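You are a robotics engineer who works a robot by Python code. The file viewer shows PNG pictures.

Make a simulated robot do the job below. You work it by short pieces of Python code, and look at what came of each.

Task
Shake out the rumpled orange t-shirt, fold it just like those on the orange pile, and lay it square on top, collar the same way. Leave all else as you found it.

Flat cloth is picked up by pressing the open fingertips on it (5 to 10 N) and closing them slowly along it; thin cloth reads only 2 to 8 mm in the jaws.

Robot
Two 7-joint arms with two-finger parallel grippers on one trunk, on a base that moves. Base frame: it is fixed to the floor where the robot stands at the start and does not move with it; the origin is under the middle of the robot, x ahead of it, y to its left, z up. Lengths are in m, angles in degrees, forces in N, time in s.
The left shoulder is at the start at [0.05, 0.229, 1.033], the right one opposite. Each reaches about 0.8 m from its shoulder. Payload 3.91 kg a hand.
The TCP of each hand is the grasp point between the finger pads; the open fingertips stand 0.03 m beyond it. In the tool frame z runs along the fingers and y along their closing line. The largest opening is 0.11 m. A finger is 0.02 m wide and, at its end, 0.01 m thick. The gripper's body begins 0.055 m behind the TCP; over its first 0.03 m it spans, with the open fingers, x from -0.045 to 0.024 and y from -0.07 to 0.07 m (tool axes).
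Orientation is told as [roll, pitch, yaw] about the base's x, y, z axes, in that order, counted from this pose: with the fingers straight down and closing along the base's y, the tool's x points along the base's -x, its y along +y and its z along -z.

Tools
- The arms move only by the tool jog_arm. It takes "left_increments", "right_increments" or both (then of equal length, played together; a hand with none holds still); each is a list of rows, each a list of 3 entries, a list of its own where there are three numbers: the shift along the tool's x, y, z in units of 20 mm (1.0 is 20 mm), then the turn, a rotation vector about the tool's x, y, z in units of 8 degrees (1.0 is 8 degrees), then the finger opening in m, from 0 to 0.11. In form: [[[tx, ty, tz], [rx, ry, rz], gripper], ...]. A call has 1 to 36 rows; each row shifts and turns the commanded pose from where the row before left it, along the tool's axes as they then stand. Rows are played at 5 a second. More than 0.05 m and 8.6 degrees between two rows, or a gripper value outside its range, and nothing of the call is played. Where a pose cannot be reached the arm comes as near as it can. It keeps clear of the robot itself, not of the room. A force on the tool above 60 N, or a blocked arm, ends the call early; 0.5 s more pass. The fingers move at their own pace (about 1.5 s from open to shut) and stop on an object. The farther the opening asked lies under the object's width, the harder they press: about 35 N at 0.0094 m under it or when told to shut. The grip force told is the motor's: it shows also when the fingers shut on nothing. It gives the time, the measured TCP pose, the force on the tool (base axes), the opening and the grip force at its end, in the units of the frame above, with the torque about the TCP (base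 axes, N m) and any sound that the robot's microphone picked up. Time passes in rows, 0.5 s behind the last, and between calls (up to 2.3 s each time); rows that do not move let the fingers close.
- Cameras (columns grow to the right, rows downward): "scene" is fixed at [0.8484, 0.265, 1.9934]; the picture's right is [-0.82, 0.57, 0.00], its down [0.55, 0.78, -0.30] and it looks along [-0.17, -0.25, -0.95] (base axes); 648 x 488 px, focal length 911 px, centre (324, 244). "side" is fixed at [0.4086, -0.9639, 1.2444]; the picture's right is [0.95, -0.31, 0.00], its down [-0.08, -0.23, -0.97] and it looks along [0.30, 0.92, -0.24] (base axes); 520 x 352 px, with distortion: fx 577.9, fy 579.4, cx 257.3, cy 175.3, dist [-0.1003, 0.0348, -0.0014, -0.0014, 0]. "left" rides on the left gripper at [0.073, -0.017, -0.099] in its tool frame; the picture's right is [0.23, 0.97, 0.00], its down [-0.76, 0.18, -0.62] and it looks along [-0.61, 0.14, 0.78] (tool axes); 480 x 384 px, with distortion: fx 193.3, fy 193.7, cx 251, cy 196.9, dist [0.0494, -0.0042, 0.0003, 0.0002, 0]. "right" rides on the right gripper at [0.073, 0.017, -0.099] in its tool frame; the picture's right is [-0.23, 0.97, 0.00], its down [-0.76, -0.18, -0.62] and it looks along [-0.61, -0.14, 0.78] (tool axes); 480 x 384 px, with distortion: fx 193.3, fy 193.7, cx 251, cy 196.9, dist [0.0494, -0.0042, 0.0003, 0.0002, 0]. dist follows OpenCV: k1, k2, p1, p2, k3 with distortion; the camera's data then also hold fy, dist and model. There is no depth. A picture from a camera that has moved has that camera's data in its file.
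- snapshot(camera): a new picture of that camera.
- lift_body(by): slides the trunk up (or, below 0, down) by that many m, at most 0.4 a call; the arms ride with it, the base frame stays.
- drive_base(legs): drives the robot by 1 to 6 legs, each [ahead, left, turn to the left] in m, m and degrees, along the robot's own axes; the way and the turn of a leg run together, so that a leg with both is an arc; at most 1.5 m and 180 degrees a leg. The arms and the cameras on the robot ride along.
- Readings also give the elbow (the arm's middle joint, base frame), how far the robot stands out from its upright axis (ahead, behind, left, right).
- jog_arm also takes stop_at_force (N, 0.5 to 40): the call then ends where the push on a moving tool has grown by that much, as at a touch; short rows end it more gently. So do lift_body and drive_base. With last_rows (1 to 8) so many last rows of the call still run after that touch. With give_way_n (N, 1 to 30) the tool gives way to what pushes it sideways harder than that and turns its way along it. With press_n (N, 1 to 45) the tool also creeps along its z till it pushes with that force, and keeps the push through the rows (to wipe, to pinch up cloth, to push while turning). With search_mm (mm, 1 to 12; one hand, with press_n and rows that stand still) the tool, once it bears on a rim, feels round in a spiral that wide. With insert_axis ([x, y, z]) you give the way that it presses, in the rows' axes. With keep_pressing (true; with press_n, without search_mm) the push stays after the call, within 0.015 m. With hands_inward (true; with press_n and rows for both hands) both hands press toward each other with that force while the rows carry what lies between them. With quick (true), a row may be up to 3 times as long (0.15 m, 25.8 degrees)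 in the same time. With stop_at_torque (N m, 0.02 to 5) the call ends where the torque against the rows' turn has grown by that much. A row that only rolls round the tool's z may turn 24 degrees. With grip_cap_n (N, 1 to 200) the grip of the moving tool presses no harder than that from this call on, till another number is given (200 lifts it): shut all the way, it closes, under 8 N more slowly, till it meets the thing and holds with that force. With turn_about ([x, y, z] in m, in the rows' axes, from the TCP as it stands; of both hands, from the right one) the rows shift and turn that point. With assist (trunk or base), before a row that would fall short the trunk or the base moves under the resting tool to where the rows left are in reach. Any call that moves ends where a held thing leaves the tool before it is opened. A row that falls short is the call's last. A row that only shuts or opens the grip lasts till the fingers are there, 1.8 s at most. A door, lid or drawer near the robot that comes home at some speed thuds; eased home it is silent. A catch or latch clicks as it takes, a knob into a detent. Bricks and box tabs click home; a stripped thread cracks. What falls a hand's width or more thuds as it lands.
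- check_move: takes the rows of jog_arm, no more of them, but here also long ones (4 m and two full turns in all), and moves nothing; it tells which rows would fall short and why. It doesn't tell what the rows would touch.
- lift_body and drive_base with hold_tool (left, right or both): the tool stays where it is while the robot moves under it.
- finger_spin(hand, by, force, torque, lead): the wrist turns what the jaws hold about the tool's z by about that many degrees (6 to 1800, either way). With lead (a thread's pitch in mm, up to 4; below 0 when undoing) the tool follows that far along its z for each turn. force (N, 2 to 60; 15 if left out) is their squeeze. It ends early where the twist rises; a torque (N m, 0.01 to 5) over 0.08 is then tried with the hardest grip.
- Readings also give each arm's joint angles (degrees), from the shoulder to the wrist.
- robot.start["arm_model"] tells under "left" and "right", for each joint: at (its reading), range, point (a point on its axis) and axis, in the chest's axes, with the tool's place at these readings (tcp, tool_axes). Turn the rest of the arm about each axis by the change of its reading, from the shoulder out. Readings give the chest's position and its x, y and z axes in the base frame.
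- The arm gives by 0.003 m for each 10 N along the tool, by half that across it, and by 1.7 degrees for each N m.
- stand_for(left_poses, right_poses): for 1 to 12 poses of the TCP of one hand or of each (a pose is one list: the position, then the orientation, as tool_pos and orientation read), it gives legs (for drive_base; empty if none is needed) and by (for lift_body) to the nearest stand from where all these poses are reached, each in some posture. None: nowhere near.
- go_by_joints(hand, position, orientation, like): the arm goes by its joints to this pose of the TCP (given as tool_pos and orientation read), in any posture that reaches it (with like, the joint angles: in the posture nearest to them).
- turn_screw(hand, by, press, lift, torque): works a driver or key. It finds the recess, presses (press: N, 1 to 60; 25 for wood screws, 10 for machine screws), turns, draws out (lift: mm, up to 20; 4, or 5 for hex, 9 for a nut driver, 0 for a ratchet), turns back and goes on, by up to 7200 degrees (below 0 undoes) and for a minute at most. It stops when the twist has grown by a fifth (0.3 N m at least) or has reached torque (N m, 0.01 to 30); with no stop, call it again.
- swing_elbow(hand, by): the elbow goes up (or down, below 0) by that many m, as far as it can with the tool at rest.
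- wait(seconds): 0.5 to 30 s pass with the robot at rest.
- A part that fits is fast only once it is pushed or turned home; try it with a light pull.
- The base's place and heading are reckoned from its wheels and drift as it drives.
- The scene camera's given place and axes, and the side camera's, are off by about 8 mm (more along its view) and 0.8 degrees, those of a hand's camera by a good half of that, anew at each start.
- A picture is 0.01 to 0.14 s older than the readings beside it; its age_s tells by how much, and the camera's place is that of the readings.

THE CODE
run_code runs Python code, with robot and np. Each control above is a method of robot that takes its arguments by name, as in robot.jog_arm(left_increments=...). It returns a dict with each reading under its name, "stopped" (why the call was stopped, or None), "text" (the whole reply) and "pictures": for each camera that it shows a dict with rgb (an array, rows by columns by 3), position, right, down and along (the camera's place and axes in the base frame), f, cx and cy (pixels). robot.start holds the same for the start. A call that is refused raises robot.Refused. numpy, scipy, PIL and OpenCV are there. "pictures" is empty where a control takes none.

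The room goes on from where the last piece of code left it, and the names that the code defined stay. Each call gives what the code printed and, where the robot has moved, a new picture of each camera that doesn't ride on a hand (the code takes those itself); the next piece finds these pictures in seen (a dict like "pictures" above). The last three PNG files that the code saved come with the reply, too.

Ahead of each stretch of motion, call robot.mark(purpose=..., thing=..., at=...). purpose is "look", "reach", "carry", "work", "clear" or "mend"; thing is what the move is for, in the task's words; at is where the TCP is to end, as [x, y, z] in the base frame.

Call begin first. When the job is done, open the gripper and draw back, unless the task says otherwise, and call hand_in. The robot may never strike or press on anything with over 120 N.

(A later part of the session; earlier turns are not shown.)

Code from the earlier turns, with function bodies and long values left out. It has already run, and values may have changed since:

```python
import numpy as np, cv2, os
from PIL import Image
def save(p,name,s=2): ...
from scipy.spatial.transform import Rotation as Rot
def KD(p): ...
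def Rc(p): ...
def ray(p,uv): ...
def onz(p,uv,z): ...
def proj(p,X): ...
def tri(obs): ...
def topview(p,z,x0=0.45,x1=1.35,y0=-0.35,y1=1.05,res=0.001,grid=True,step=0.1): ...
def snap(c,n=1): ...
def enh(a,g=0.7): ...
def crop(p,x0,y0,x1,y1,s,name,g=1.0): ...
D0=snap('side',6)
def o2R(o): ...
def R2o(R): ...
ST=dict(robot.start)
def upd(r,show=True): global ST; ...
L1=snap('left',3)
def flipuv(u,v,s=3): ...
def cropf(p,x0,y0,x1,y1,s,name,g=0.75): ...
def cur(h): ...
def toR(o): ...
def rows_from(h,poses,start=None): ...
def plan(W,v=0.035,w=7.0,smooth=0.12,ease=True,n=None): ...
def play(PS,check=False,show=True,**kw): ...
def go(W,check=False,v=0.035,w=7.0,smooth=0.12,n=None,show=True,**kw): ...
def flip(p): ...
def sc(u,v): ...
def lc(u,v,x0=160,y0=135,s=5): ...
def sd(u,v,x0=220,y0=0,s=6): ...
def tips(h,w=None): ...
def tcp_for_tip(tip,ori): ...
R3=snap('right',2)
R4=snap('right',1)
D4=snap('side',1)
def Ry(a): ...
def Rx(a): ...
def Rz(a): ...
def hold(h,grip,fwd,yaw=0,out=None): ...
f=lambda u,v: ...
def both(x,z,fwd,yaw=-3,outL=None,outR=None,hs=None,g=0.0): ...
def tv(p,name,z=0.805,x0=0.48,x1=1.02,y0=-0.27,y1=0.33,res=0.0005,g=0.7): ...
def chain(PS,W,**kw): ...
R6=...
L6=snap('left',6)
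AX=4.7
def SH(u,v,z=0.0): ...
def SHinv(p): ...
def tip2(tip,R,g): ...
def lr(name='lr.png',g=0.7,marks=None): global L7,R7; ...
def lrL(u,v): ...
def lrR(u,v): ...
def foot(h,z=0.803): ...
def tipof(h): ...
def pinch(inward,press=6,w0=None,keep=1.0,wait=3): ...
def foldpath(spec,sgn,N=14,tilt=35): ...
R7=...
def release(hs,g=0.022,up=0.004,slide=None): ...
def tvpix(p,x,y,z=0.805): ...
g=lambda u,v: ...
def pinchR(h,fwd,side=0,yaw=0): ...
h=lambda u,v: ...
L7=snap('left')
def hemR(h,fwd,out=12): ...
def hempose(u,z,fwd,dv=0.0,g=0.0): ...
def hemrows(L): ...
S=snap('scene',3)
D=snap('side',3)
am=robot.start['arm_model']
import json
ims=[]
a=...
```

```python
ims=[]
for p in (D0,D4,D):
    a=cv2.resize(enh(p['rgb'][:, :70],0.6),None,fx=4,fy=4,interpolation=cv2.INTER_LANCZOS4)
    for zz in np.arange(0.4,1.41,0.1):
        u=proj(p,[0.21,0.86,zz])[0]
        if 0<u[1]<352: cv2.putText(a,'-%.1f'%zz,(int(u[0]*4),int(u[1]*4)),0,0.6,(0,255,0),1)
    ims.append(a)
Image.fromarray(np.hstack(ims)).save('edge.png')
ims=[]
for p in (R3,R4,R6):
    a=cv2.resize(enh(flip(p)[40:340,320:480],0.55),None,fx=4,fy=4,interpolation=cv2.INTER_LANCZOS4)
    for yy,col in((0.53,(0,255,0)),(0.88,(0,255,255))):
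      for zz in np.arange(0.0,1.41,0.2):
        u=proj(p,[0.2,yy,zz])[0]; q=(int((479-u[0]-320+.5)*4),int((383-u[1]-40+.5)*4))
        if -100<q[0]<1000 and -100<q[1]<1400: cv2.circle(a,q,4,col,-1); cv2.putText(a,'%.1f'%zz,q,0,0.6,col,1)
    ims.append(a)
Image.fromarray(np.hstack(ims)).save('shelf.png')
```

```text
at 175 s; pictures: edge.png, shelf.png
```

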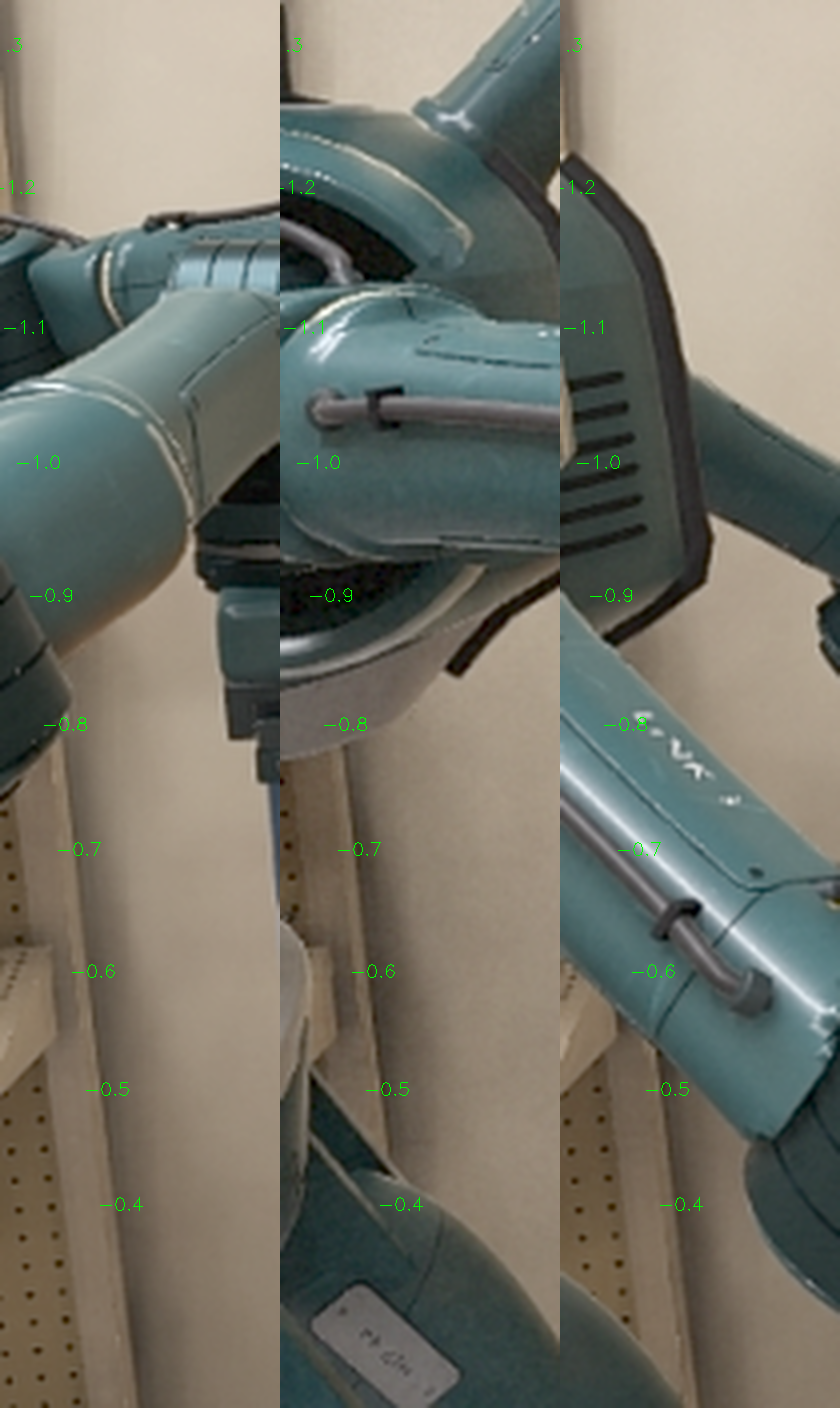

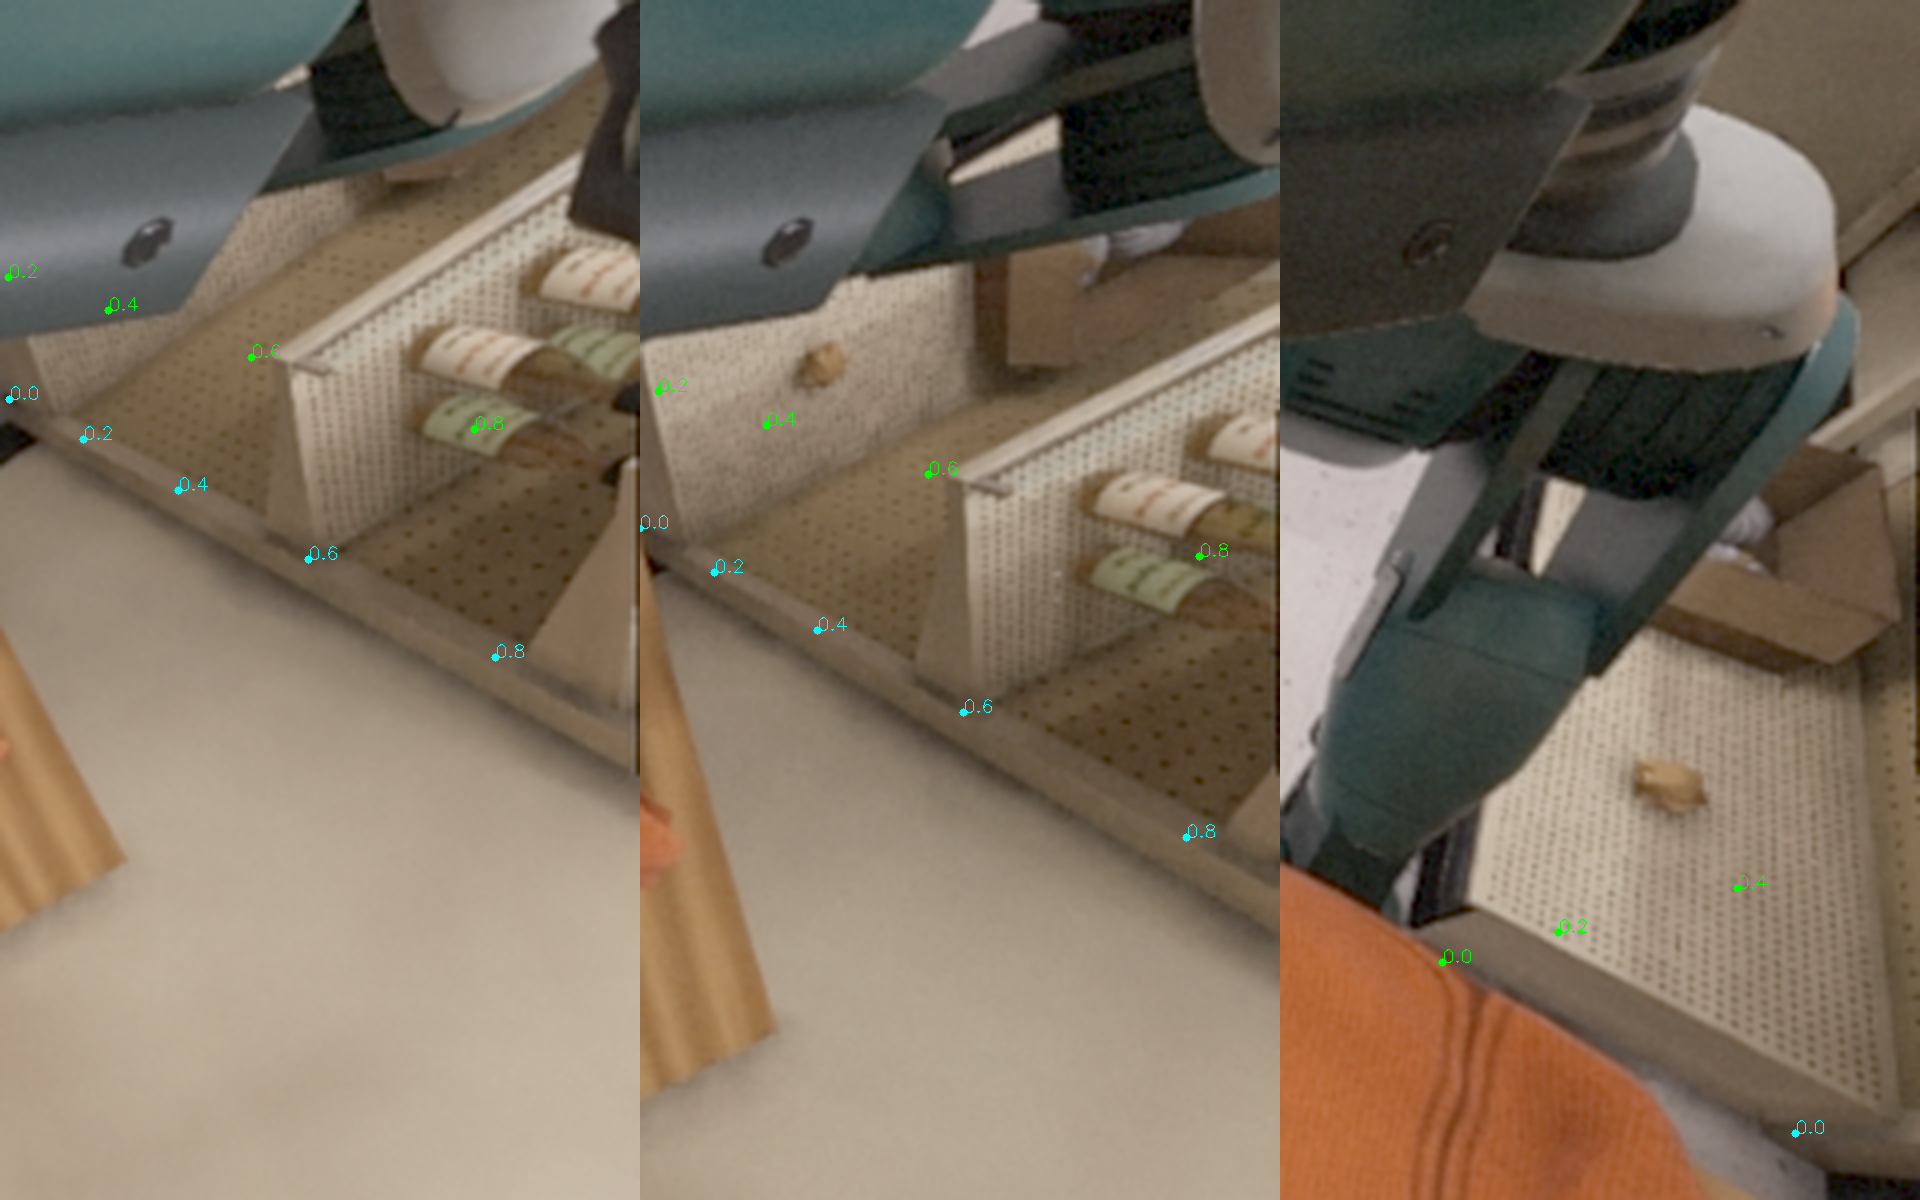

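```python
from scipy.optimize import least_squares
def FK(h,q):
    m=am[h]; Rm=np.eye(3); t=np.zeros(3); P_=[]
    for i in range(7):
        a=np.array(m['axis'][i]); a=a/np.linalg.norm(a); pt=np.array(m['point'][i])
        P_.append(Rm@pt+t)
        Ri=Rot.from_rotvec(a*np.radians(q[i]-m['at'][i])).as_matrix()
        t=t+Rm@(pt-Ri@pt); Rm=Rm@Ri
    return Rm@np.array(m['tcp'])+t, Rm@np.array(m['tool_axes']).T, P_
for h in('left','right'):
    p,R,P_=FK(h,ST[h+'_joint angles']); c=np.array(ST['chest position'])
    print(h,p+c,R2o(R),P_[3]+c,P_[5]+c)
def IK(h,pos,R,stand,q0,sw=None):
    """stand=(x,y,heading,chest z); sw = wanted elbow swing angle from straight down (deg, outward +)"""
    B=Rz(stand[2]); c=np.array([stand[0],stand[1],stand[3]])+B@np.array([0.005,0,0])
    pc=B.T@(np.array(pos)-c); Rc_=B.T@R; rg=np.array(am[h]['range'])
    def swing(P_):
        s,e,w=P_[1],P_[3],P_[5]; a=(w-s)/np.linalg.norm(w-s); d=np.array([0,0,-1.]); d=d-a*(a@d); d/=np.linalg.norm(d)
        o=np.cross(a,d)*(1 if h=='left' else -1); return np.degrees(np.arctan2((e-s)@o,(e-s)@d))
    def f(q):
        p,Rq,P_=FK(h,q); r=np.r_[(p-pc)*1000,Rot.from_matrix(Rq.T@Rc_).as_rotvec(degrees=True)*3,(q-q0)*0.002]
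        return np.r_[r,(swing(P_)-sw)*0.05] if sw is not None else r
    q0=np.clip(np.array(q0,float),rg[:,0]+1.01,rg[:,1]-1.01)
    s=least_squares(f,q0,bounds=(rg[:,0]+1,rg[:,1]-1)); p,Rq,P_=FK(h,s.x)
    return s.x,np.linalg.norm(s.fun[:6]),[c+B@x for x in P_],swing(P_)
stand=(0.1738,0.0168,0,1.151)
for h in('left','right'):
    q,er,P_,sw=IK(h,*cur(h),stand,ST[h+'_joint angles']); print(h,q.round(0),round(er,2),sw)
for bx in(0.10,0.05,0.0):
  for cz in (1.15,1.05):
    for sw0 in (45,60,75):
        out=[]
        for h in('left','right'):
            p,R,g=hempose(-0.147,0.012,58)[h]
            q,er,P_,sw=IK(h,p,R,(bx,0.0168,0,cz),ST[h+'_joint angles'],sw0); out.append(f"{q.round(0)} e{er:.1f} sw{sw:.0f} elb{P_[3].round(2)}")
        print(bx,cz,sw0,*out)
```

```text
left [0.5333 0.077  0.8635] [ 36.3139  -9.7408 -92.6155] [0.4361 0.4071 0.9873] [0.4221 0.108  1.0144]
right [ 0.5433 -0.0472  0.8647] [-36.6353  -9.3671 101.855 ] [ 0.4193 -0.3931  0.9824] [ 0.4375 -0.0948  1.0151]
left [ 51.  35. -87. 134.  17. -90.   4.] 0.0 67.37405397360396
right [  48.   39.  -81.  134. -160.   82.  171.] 0.0 66.56795471268802
0.1 1.15 45 [ 24.  30. -71. 121. -22. -75. -12.] e0.0 sw45 elb[0.27 0.38 0.9 ] [  58.   42.  -92.  123. -163.   63.  171.] e50.8 sw80 elb[ 0.36 -0.4   1.02]
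0.1 1.15 60 [ 38.  32. -87. 121. -18. -80.   0.] e0.0 sw60 elb[0.33 0.39 0.94] [  58.   42.  -92.  123. -163.   63.  171.] e50.8 sw80 elb[ 0.36 -0.4   1.02]
0.1 1.15 75 [  53.   31. -102.  121.  -13.  -83.   13.] e0.0 sw75 elb[0.37 0.39 0.98] [  58.   42.  -92.  123. -163.   63.  171.] e50.8 sw80 elb[ 0.36 -0.4   1.02]
0.1 1.05 45 [ 31.  27. -65. 133. -11. -91. -22.] e0.0 sw45 elb[0.31 0.37 0.81] [  62.   43.  -84.  134. -163.   75.  171.] e23.6 sw77 elb[ 0.37 -0.41  0.94]
0.1 1.05 60 [ 46.  31. -79. 133.  -5. -93.  -8.] e0.0 sw60 elb[0.36 0.39 0.86] [  62.   43.  -84.  134. -163.   75.  171.] e23.6 sw77 elb[ 0.37 -0.41  0.94]
0.1 1.05 75 [ 62.  32. -94. 133.   1. -93.   6.] e0.0 sw75 elb[0.4  0.39 0.92] [  62.   43.  -84.  134. -163.   75.  171.] e23.6 sw77 elb[ 0.37 -0.41  0.94]
0.05 1.15 45 [ 25.  27. -65. 114. -17. -69. -17.] e0.0 sw45 elb[0.23 0.37 0.9 ] [ -10.  -22.   -1.  114. -163.   50.   56.] e21.8 sw-30 elb[ 0.07 -0.1   0.86]
0.05 1.15 60 [ 39.  31. -80. 114. -14. -73.  -4.] e0.0 sw60 elb[0.28 0.39 0.94] [ -10.  -22.   -1.  114. -163.   50.   56.] e21.8 sw-30 elb[ 0.07 -0.1   0.86]
0.05 1.15 75 [ 53.  31. -96. 114.  -9. -75.   9.] e0.0 sw75 elb[0.32 0.39 0.98] [ -10.  -22.   -1.  114. -163.   50.   56.] e21.8 sw-30 elb[ 0.07 -0.1   0.86]
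0.05 1.05 45 [ 33.  25. -60. 125.  -6. -84. -26.] e0.0 sw45 elb[0.27 0.36 0.81] [  65.   42.  -86.  126. -163.   68.  171.] e15.4 sw80 elb[ 0.33 -0.41  0.95]
0.05 1.05 60 [ 47.  30. -73. 125.  -1. -85. -12.] e0.0 sw60 elb[0.31 0.39 0.86] [  65.   42.  -86.  126. -163.   68.  171.] e15.4 sw80 elb[ 0.33 -0.41  0.95]
0.05 1.05 75 [ 62.  33. -88. 125.   4. -85.   1.] e0.0 sw75 elb[0.34 0.4  0.92] [  65.   42.  -86.  126. -163.   68.  171.] e15.4 sw80 elb[ 0.33 -0.41  0.95]
0.0 1.15 45 [ 28.  24. -60. 105. -13. -64. -21.] e0.0 sw45 elb[0.2  0.35 0.9 ] [  -0.  -22.    3.  105. -163.   50.   56.] e22.6 sw-28 elb[ 0.07 -0.1   0.86]
0.0 1.15 60 [ 40.  28. -75. 105.  -9. -66.  -8.] e0.0 sw60 elb[0.24 0.37 0.94] [  -0.  -22.    3.  105. -163.   50.   56.] e22.6 sw-28 elb[ 0.07 -0.1   0.86]
0.0 1.15 75 [ 54.  30. -91. 105.  -6. -68.   5.] e0.0 sw75 elb[0.28 0.38 0.98] [  -0.  -22.    3.  105. -163.   50.   56.] e22.6 sw-28 elb[ 0.07 -0.1   0.86]
0.0 1.05 45 [ 36.  23. -56. 116.  -2. -78. -29.] e0.0 sw45 elb[0.24 0.35 0.82] [  69.   40.  -88.  116. -163.   61.  171.] e7.8 sw82 elb[ 0.29 -0.4   0.96]
0.0 1.05 60 [ 48.  29. -69. 116.   3. -78. -16.] e0.0 sw60 elb[0.27 0.38 0.87] [  69.   40.  -88.  116. -163.   61.  171.] e7.8 sw82 elb[ 0.29 -0.4   0.96]
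0.0 1.05 75 [ 62.  32. -85. 116.   8. -77.  -3.] e0.0 sw75 elb[0.3  0.39 0.92] [  69.   40.  -88.  116. -163.   61.  171.] e7.8 sw82 elb[ 0.29 -0.4   0.96]
at 175 s; pictures: none, as the robot has not moved
```

```python
qL=ST['left_joint angles']; qR=ST['right_joint angles']
for t in (45,55,65):
  for bx in(0.10,0.03):
    for cz in (1.15,1.05,0.98,0.92):
        p,R,g=hempose(-0.147,0.012,t)['right']
        best=None
        for sw0 in(60,70,80):
            q,er,P_,sw=IK('right',p,R,(bx,0.0168,0,cz),qR,sw0)
            mg=min(q[4]+164,172-q[6],144-q[3])-er
            if best is None or mg>best[0]: best=(mg,q,er,sw,P_[3])
        print(t,bx,cz,round(best[0],1),best[1].round(0),round(best[2],1),round(best[3]),best[4].round(2))
PA=105.5
def pileR(h,t,out=12): return Rz(PA-AX)@hemR(h,-t,out)
print()
for stand in[(0.35,0.19,45,1.15),(0.35,0.19,45,1.27),(0.33,0.2,55,1.2)]:
  for nm_,tl_,tr_,t in[('hang',(0.70,0.27,1.08),(0.812,0.30,1.08),0),('mid',(0.68,0.36,0.99),(0.792,0.39,0.99),20),('end',(0.657,0.44,0.88),(0.769,0.471,0.88),30),('end45',(0.657,0.44,0.88),(0.769,0.471,0.88),45)]:
    o_=[]
    for h,tp,q0,ou in(('left',tl_,qL,20),('right',tr_,[70,10,-70,60,-110,80,60],4)):
        p,R,g=tip2(tp,pileR(h,t,ou),0)
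        q,er,P_,sw=IK(h,p,R,stand,q0,70); o_.append(f"{q.round(0)} e{er:.1f} sw{sw:.0f} elb{P_[3].round(2)}")
    print(stand,nm_,*o_)
```

```text
45 0.1 1.15 -12.3 [  54.   41.  -88.  122. -163.   67.  171.] 13.3 76 [ 0.36 -0.4   1.01]
45 0.1 1.05 5.8 [  56.   41.  -75.  133. -156.   80.  166.] 0.0 70 [ 0.36 -0.4   0.92]
45 0.1 0.98 8.5 [  54.   35.  -58.  135. -147.   94.  158.] 0.0 60 [ 0.38 -0.38  0.83]
45 0.1 0.92 9.2 [  63.   32.  -53.  135. -136.  101.  158.] 0.0 60 [ 0.4  -0.36  0.81]
45 0.03 1.15 1.3 [  59.   38.  -89.  110. -163.   58.  171.] 0.0 80 [ 0.31 -0.39  1.02]
45 0.03 1.05 13.6 [  58.   38.  -72.  119. -150.   72.  158.] 0.0 70 [ 0.31 -0.39  0.92]
45 0.03 0.98 20.0 [  57.   33.  -57.  121. -144.   85.  150.] 0.0 60 [ 0.32 -0.37  0.84]
45 0.03 0.92 22.1 [  65.   31.  -53.  121. -136.   91.  150.] 0.0 60 [ 0.34 -0.36  0.82]
55 0.1 1.15 -41.1 [  57.   42.  -91.  123. -163.   64.  171.] 42.1 79 [ 0.36 -0.4   1.02]
55 0.1 1.05 -14.1 [  61.   43.  -83.  134. -163.   76.  171.] 15.1 76 [ 0.37 -0.41  0.93]
55 0.1 0.98 4.5 [  60.   40.  -72.  139. -159.   86.  167.] 0.0 70 [ 0.37 -0.4   0.86]
55 0.1 0.92 3.8 [  68.   38.  -65.  140. -147.   92.  165.] 0.0 70 [ 0.4  -0.39  0.83]
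55 0.03 1.15 -27.4 [  62.   38.  -92.  110. -163.   56.  171.] 28.4 83 [ 0.31 -0.39  1.03]
55 0.03 1.05 -2.7 [  66.   41.  -86.  122. -163.   66.  171.] 3.7 80 [ 0.31 -0.4   0.95]
55 0.03 0.98 8.9 [  62.   39.  -69.  126. -155.   76.  160.] 0.0 70 [ 0.31 -0.39  0.87]
55 0.03 0.92 15.2 [  60.   33.  -55.  127. -149.   87.  151.] 0.0 60 [ 0.32 -0.37  0.8 ]
65 0.1 1.15 -6.9 [ -24.  -22.   -6.  120. -163.   39.   53.] 7.9 -36 [ 0.06 -0.09  0.88]
65 0.1 1.05 -42.5 [  65.   44.  -87.  135. -163.   74.  171.] 43.5 79 [ 0.37 -0.41  0.95]
65 0.1 0.98 -19.7 [  67.   43.  -81.  141. -163.   81.  171.] 20.7 77 [ 0.38 -0.41  0.89]
65 0.1 0.92 -2.2 [  71.   41.  -76.  143. -162.   88.  171.] 3.2 76 [ 0.39 -0.4   0.84]
65 0.03 1.15 -9.5 [  -9.  -22.   -1.  109. -163.   41.   54.] 10.5 -30 [ 0.06 -0.1   0.86]
65 0.03 1.05 -31.5 [  69.   42.  -89.  122. -163.   63.  171.] 32.5 83 [ 0.31 -0.4   0.96]
65 0.03 0.98 -11.1 [  72.   42.  -84.  128. -163.   70.  171.] 12.1 81 [ 0.32 -0.41  0.91]
65 0.03 0.92 3.2 [  65.   39.  -67.  130. -161.   78.  160.] 0.0 70 [ 0.32 -0.39  0.82]

(0.35, 0.19, 45, 1.15) hang [  89.  -22.  -64.   94.   69. -114.   77.] e0.0 sw70 elb[0.52 0.5  1.15] [ 95.  55. -68. 107. -74. 114.  87.] e0.0 sw76 elb[0.86 0.03 1.18]
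(0.35, 0.19, 45, 1.15) mid [ 76.  11. -71. 115.  71. -85.  73.] e0.0 sw70 elb[0.41 0.63 1.08] [ 95.  29. -88.  88. -82. 114.  91.] e0.0 sw90 elb[0.84 0.17 1.17]
(0.35, 0.19, 45, 1.15) end [ 61.  31. -75. 114.  71. -63.  53.] e0.0 sw70 elb[0.3  0.66 1.02] [ 82.   4. -91.  55. -96. 114.  82.] e0.0 sw88 elb[0.77 0.28 1.1 ]
(0.35, 0.19, 45, 1.15) end45 [ 56.  36. -73. 110.  86. -52.  41.] e0.0 sw70 elb[0.26 0.66 1.01] [  87.  -14. -128.   29.  -70.  114.   69.] e0.3 sw126 elb[0.69 0.34 1.12]
(0.35, 0.19, 45, 1.27) hang [  76.  -17.  -79.   99.   58. -104.   79.] e0.0 sw70 elb[0.51 0.51 1.2 ] [ 66.  55. -54. 114. -92. 110.  85.] e0.0 sw70 elb[0.85 0.02 1.2 ]
(0.35, 0.19, 45, 1.27) mid [ 65.  14. -84. 113.  57. -73.  70.] e0.0 sw70 elb[0.39 0.63 1.14] [  71.   27.  -76.   87. -104.  114.   88.] e0.0 sw75 elb[0.83 0.17 1.18]
(0.35, 0.19, 45, 1.27) end [ 50.  30. -82. 103.  63. -51.  45.] e0.0 sw70 elb[0.28 0.64 1.09] [  65.   -3.  -79.   39. -121.  108.   73.] e0.0 sw70 elb[0.72 0.29 1.14]
(0.35, 0.19, 45, 1.27) end45 [ 46.  33. -78.  97.  85. -42.  25.] e0.0 sw70 elb[0.26 0.64 1.08] [  66.  -21.  -84.    8. -126.  107.   61.] e16.1 sw70 elb[0.64 0.34 1.16]
(0.33, 0.2, 55, 1.2) hang [117. -22. -90.  90.  96. -70.  75.] e17.1 sw115 elb[0.43 0.5  1.33] [ 70.  73. -47. 117. -80. 114.  85.] e0.0 sw72 elb[0.85 0.03 1.18]
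(0.33, 0.2, 55, 1.2) mid [ 73.  -2. -79. 102.  67. -78.  64.] e0.0 sw70 elb[0.37 0.6  1.11] [ 83.  47. -81.  99. -89. 114.  93.] e0.0 sw84 elb[0.85 0.17 1.18]
(0.33, 0.2, 55, 1.2) end [ 62.  15. -83.  98.  72. -58.  44.] e0.0 sw70 elb[0.28 0.63 1.06] [  71.   22.  -83.   69. -104.  114.   87.] e0.0 sw80 elb[0.79 0.28 1.11]
(0.33, 0.2, 55, 1.2) end45 [ 58.  19. -82.  93.  90. -48.  29.] e0.0 sw70 elb[0.25 0.63 1.04] [  80.   10. -108.   50.  -88.  114.   82.] e0.1 sw104 elb[0.75 0.34 1.14]
at 175 s; pictures: none, as the robot has not moved
```

```python
def T2(a,b):
    r=tri([(L7,lrL(*a)),(R7,lrR(*b))]); return r
print('left neck',T2((719,527),(1114,255)))
print('right neck',T2((722,160),(1052,413)))
def grid(p,z,col,a,conv):
    pass
# close crops
cropf(L7,150,130,330,300,6,'l.png',0.7) if False else None
ims=[]
for p,(x0,y0,x1,y1) in((L7,(170,140,320,300)),(R7,(130,140,280,300))):
    a=cv2.resize(enh(flip(p)[y0:y1,x0:x1],0.65),None,fx=6,fy=6,interpolation=cv2.INTER_LANCZOS4)
    ys=np.linspace(-0.1,0.14,25)
    for y in ys:
        u=proj(p,[0.541+0.054*y,y,0.80])[0]; cv2.circle(a,(int((479-u[0]-x0+.5)*6),int((383-u[1]-y0+.5)*6)),3,(0,255,0),-1)
    ims.append(a)
Image.fromarray(np.hstack(ims)).save('lr.png')
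crop(D,130,215,290,305,10,'side.png',0.7)
for h in('left','right'): print(h,tipof(h),SHinv(tipof(h)))
```

```text
left neck (array([0.5223, 0.0615, 0.7749]), [0.0008, 0.0008])
right neck (array([ 0.5111, -0.0342,  0.8045]), [0.0005, 0.0005])
left [0.5505 0.0716 0.84  ] [-0.135   0.0613  0.04  ]
right [ 0.5594 -0.0397  0.8404] [-0.1352 -0.0503  0.0404]
at 175 s; pictures: lr.png, side.png
```

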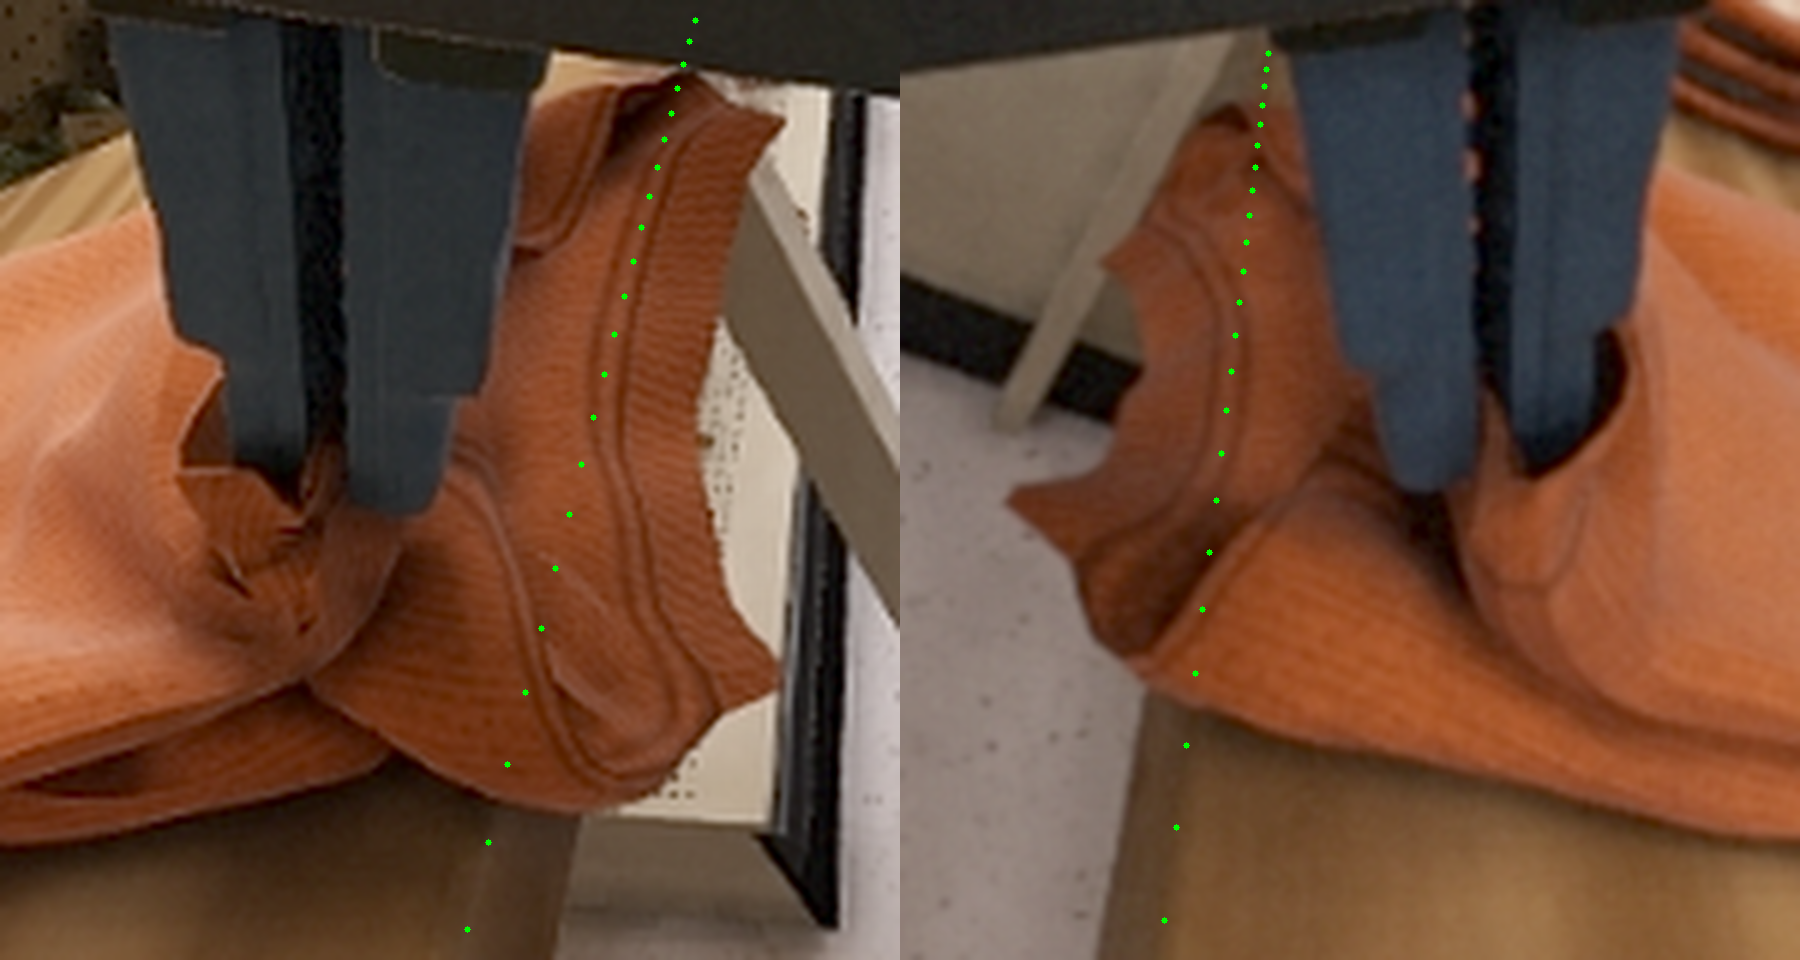

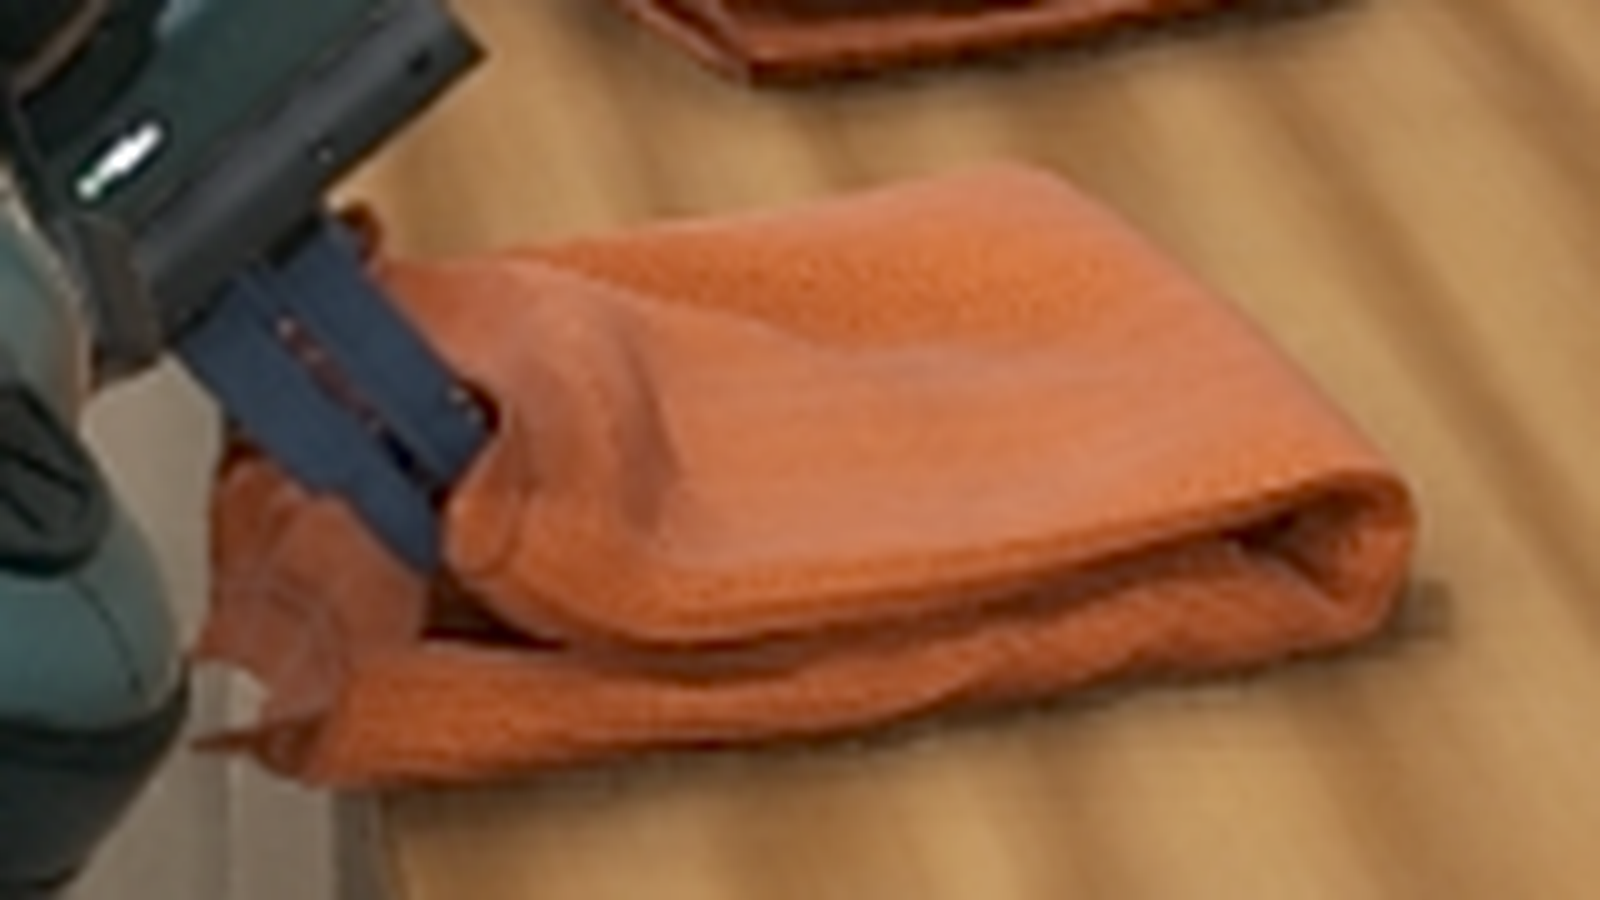

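```python
ims=[]
a=topview(L1,0.861,0.58,0.90,0.23,0.56,0.0004,step=0.05)
Image.fromarray(enh(a,0.85)).save('pile.png')
crop(D,155,165,280,230,12,'side.png',0.7)
a=cv2.resize(enh(flip(L6)[120:330,0:200],0.75),None,fx=5,fy=5,interpolation=cv2.INTER_LANCZOS4); Image.fromarray(a).save('l6.png')
```

```text
at 175 s; pictures: pile.png, side.png, l6.png
```

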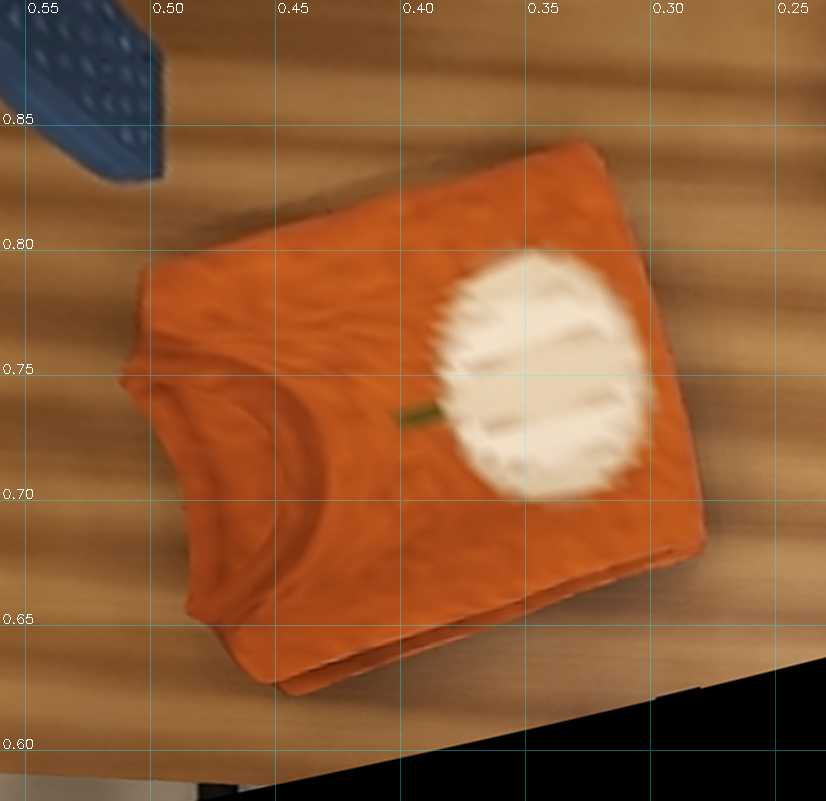

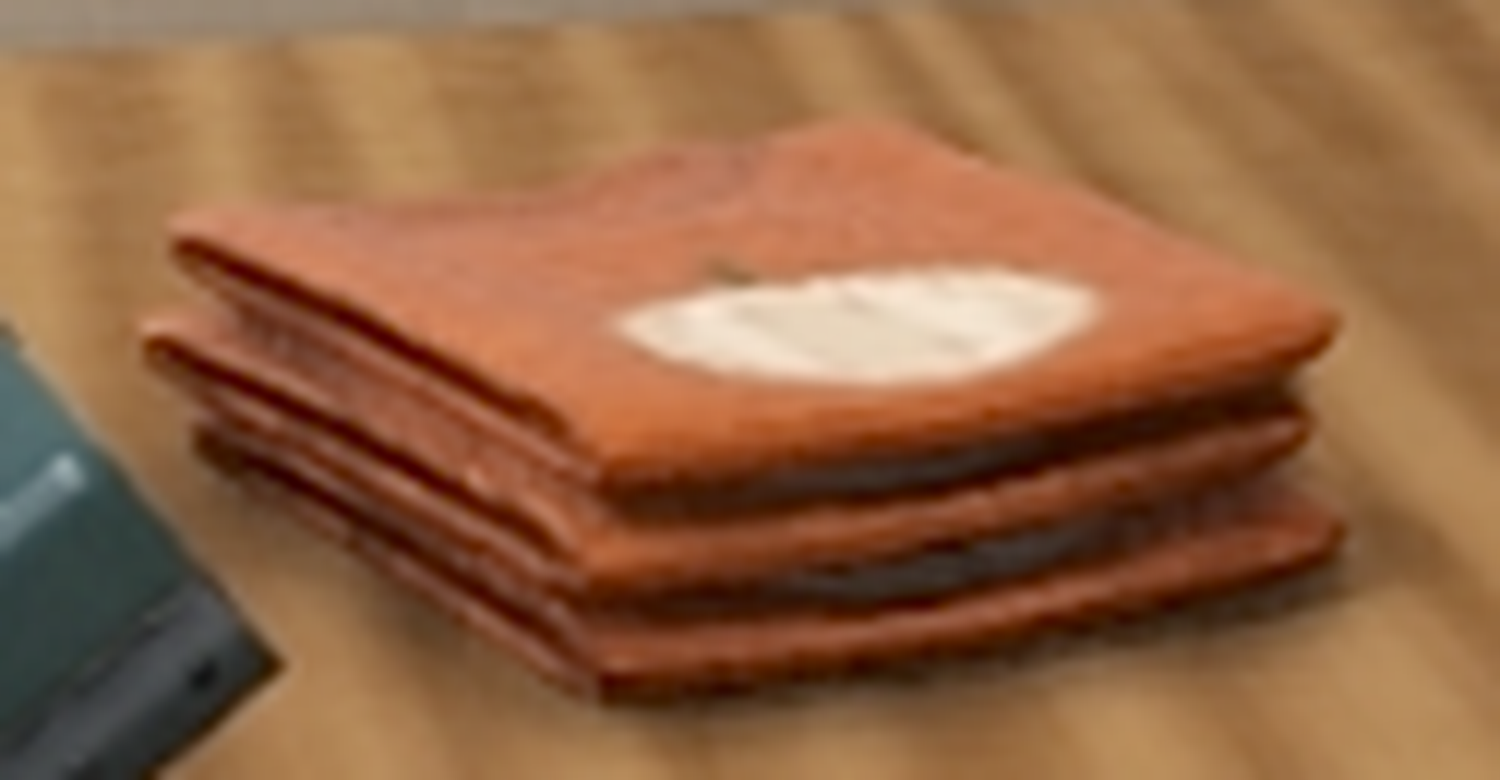

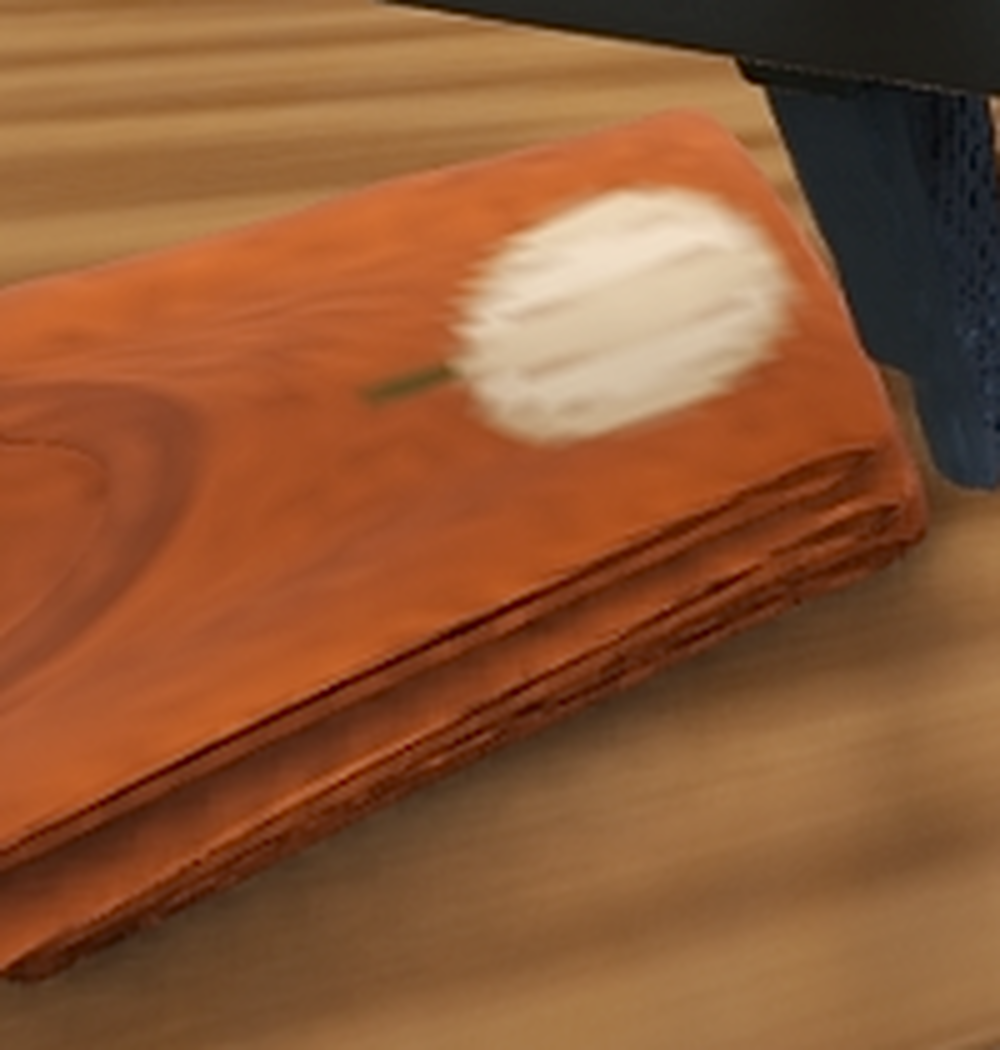

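```python
for t in(50,55):
  for cz in(1.0,0.96,0.92):
    R=hemR('right',t); 
    up=-R[:,1] if R[2,1]<0 else R[:,1]
    p=np.array([0.53,-0.045,0.765])+up*0.05-R[:,2]*0.03
    o_=[]
    for sw0 in(60,70):
        q,er,P_,sw=IK('right',p,R,(0.034,0.0168,0,cz),qR,sw0); o_.append(f"{q.round(0)} e{er:.1f} sw{sw:.0f} elb{P_[3].round(2)}")
    print(t,cz,*o_)
robot.mark(purpose='work',thing='orange t-shirt: lay the hem on the shoulders',at=[0.525,0.015,0.855])
r=upd(robot.drive_base(legs=[[-0.14,0,0]],hold_tool='both'))
print(ST['left_joint angles'],ST['right_joint angles'],ST['robot x, y, heading'],ST['chest position'])
```

```text
50 1.0 [  52.   34.  -60.  121. -154.   78.  151.] e0.0 sw60 elb[ 0.31 -0.37  0.84] [  62.   37.  -70.  121. -152.   74.  159.] e0.0 sw70 elb[ 0.32 -0.38  0.88]
50 0.96 [  57.   33.  -57.  122. -149.   83.  150.] e0.0 sw60 elb[ 0.32 -0.37  0.82] [  66.   37.  -68.  122. -146.   78.  158.] e0.0 sw70 elb[ 0.33 -0.38  0.86]
50 0.92 [  62.   32.  -55.  122. -144.   87.  150.] e0.0 sw60 elb[ 0.34 -0.36  0.8 ] [  71.   36.  -65.  122. -140.   82.  157.] e0.0 sw70 elb[ 0.34 -0.38  0.84]
55 1.0 [  50.   35.  -61.  123. -161.   76.  152.] e0.0 sw60 elb[ 0.3  -0.37  0.84] [  60.   38.  -71.  123. -159.   73.  161.] e0.0 sw70 elb[ 0.31 -0.39  0.88]
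55 0.96 [  55.   34.  -58.  125. -156.   81.  151.] e0.0 sw60 elb[ 0.31 -0.37  0.81] [  64.   38.  -69.  125. -153.   77.  159.] e0.0 sw70 elb[ 0.32 -0.39  0.86]
55 0.92 [  60.   33.  -56.  125. -150.   85.  150.] e0.0 sw60 elb[ 0.33 -0.37  0.79] [  69.   37.  -66.  125. -146.   81.  158.] e0.0 sw70 elb[ 0.33 -0.38  0.84]
t 178.5 stopped: None
  left [0.5361, 0.0783, 0.8642] [36.3, -9.8, -92.5] F [0.1, -1.2, 0.4] w 0.0033 gf 34.7 elb [0.3269, 0.393, 1.0118]
  right [0.5465, -0.046, 0.8642] [-36.7, -9.7, 101.9] F [0.3, 1.3, 0.1] w 0.003 gf 35.3 elb [0.3188, -0.3691, 1.0059]
  | stops so far: 1
[58.8, 32.2, -79.3, 109.7, 30.4, -73.6, -10.8] [56.6, 33.8, -75.3, 107.7, -145.5, 67.3, 155.8] [0.0426, 0.0151, 0.0] [0.0418, 0.0156, 1.1496]
at 178 s; pictures: scene, side
```

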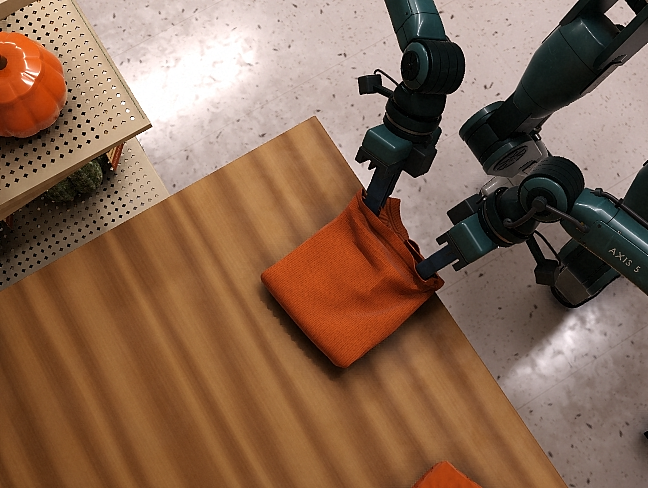

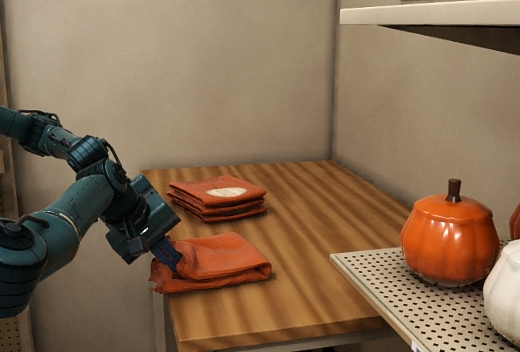

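```python
r=upd(robot.lift_body(by=-0.18,hold_tool='both'))
print(ST['left_joint angles'],ST['right_joint angles'],ST['robot x, y, heading'],ST['chest position'])
for h in('left','right'): print(h,tipof(h),SHinv(tipof(h)))
S=snap('scene',2); D=snap('side',2)
tv(S,'tv.png',z=0.82,x0=0.44,x1=0.8,y0=-0.15,y1=0.2,res=0.0004)
crop(D,110,200,290,310,8,'side.png',0.7)
lr()
PS=plan(hemrows([(-0.144,0.034,55,0.006,0.0)]),v=0.01,w=4)
play(PS,check=True);
```

```text
t 181.8 stopped: None
  left [0.536, 0.0779, 0.8647] [36.3, -9.9, -92.4] F [0.3, -1.4, 0.2] w 0.0033 gf 35.1 elb [0.3629, 0.385, 0.9151]
  right [0.5462, -0.0457, 0.8649] [-36.7, -9.9, 101.8] F [0.1, 1.4, 0.1] w 0.003 gf 34.6 elb [0.357, -0.3629, 0.908]
  | stops so far: 1
[76.8, 30.3, -66.5, 114.8, 52.6, -92.0, -14.4] [74.7, 32.1, -63.8, 112.9, -124.4, 86.3, 153.7] [0.0425, 0.0151, 0.0] [0.0417, 0.0154, 0.9706]
left [0.5536 0.073  0.8409] [-0.1318  0.0625  0.0409]
right [ 0.5629 -0.038   0.8412] [-0.1315 -0.0489  0.0412]
7 rows; every row is in reach
at 182 s; pictures: scene, side, tv.png, side.png, lr.png
```

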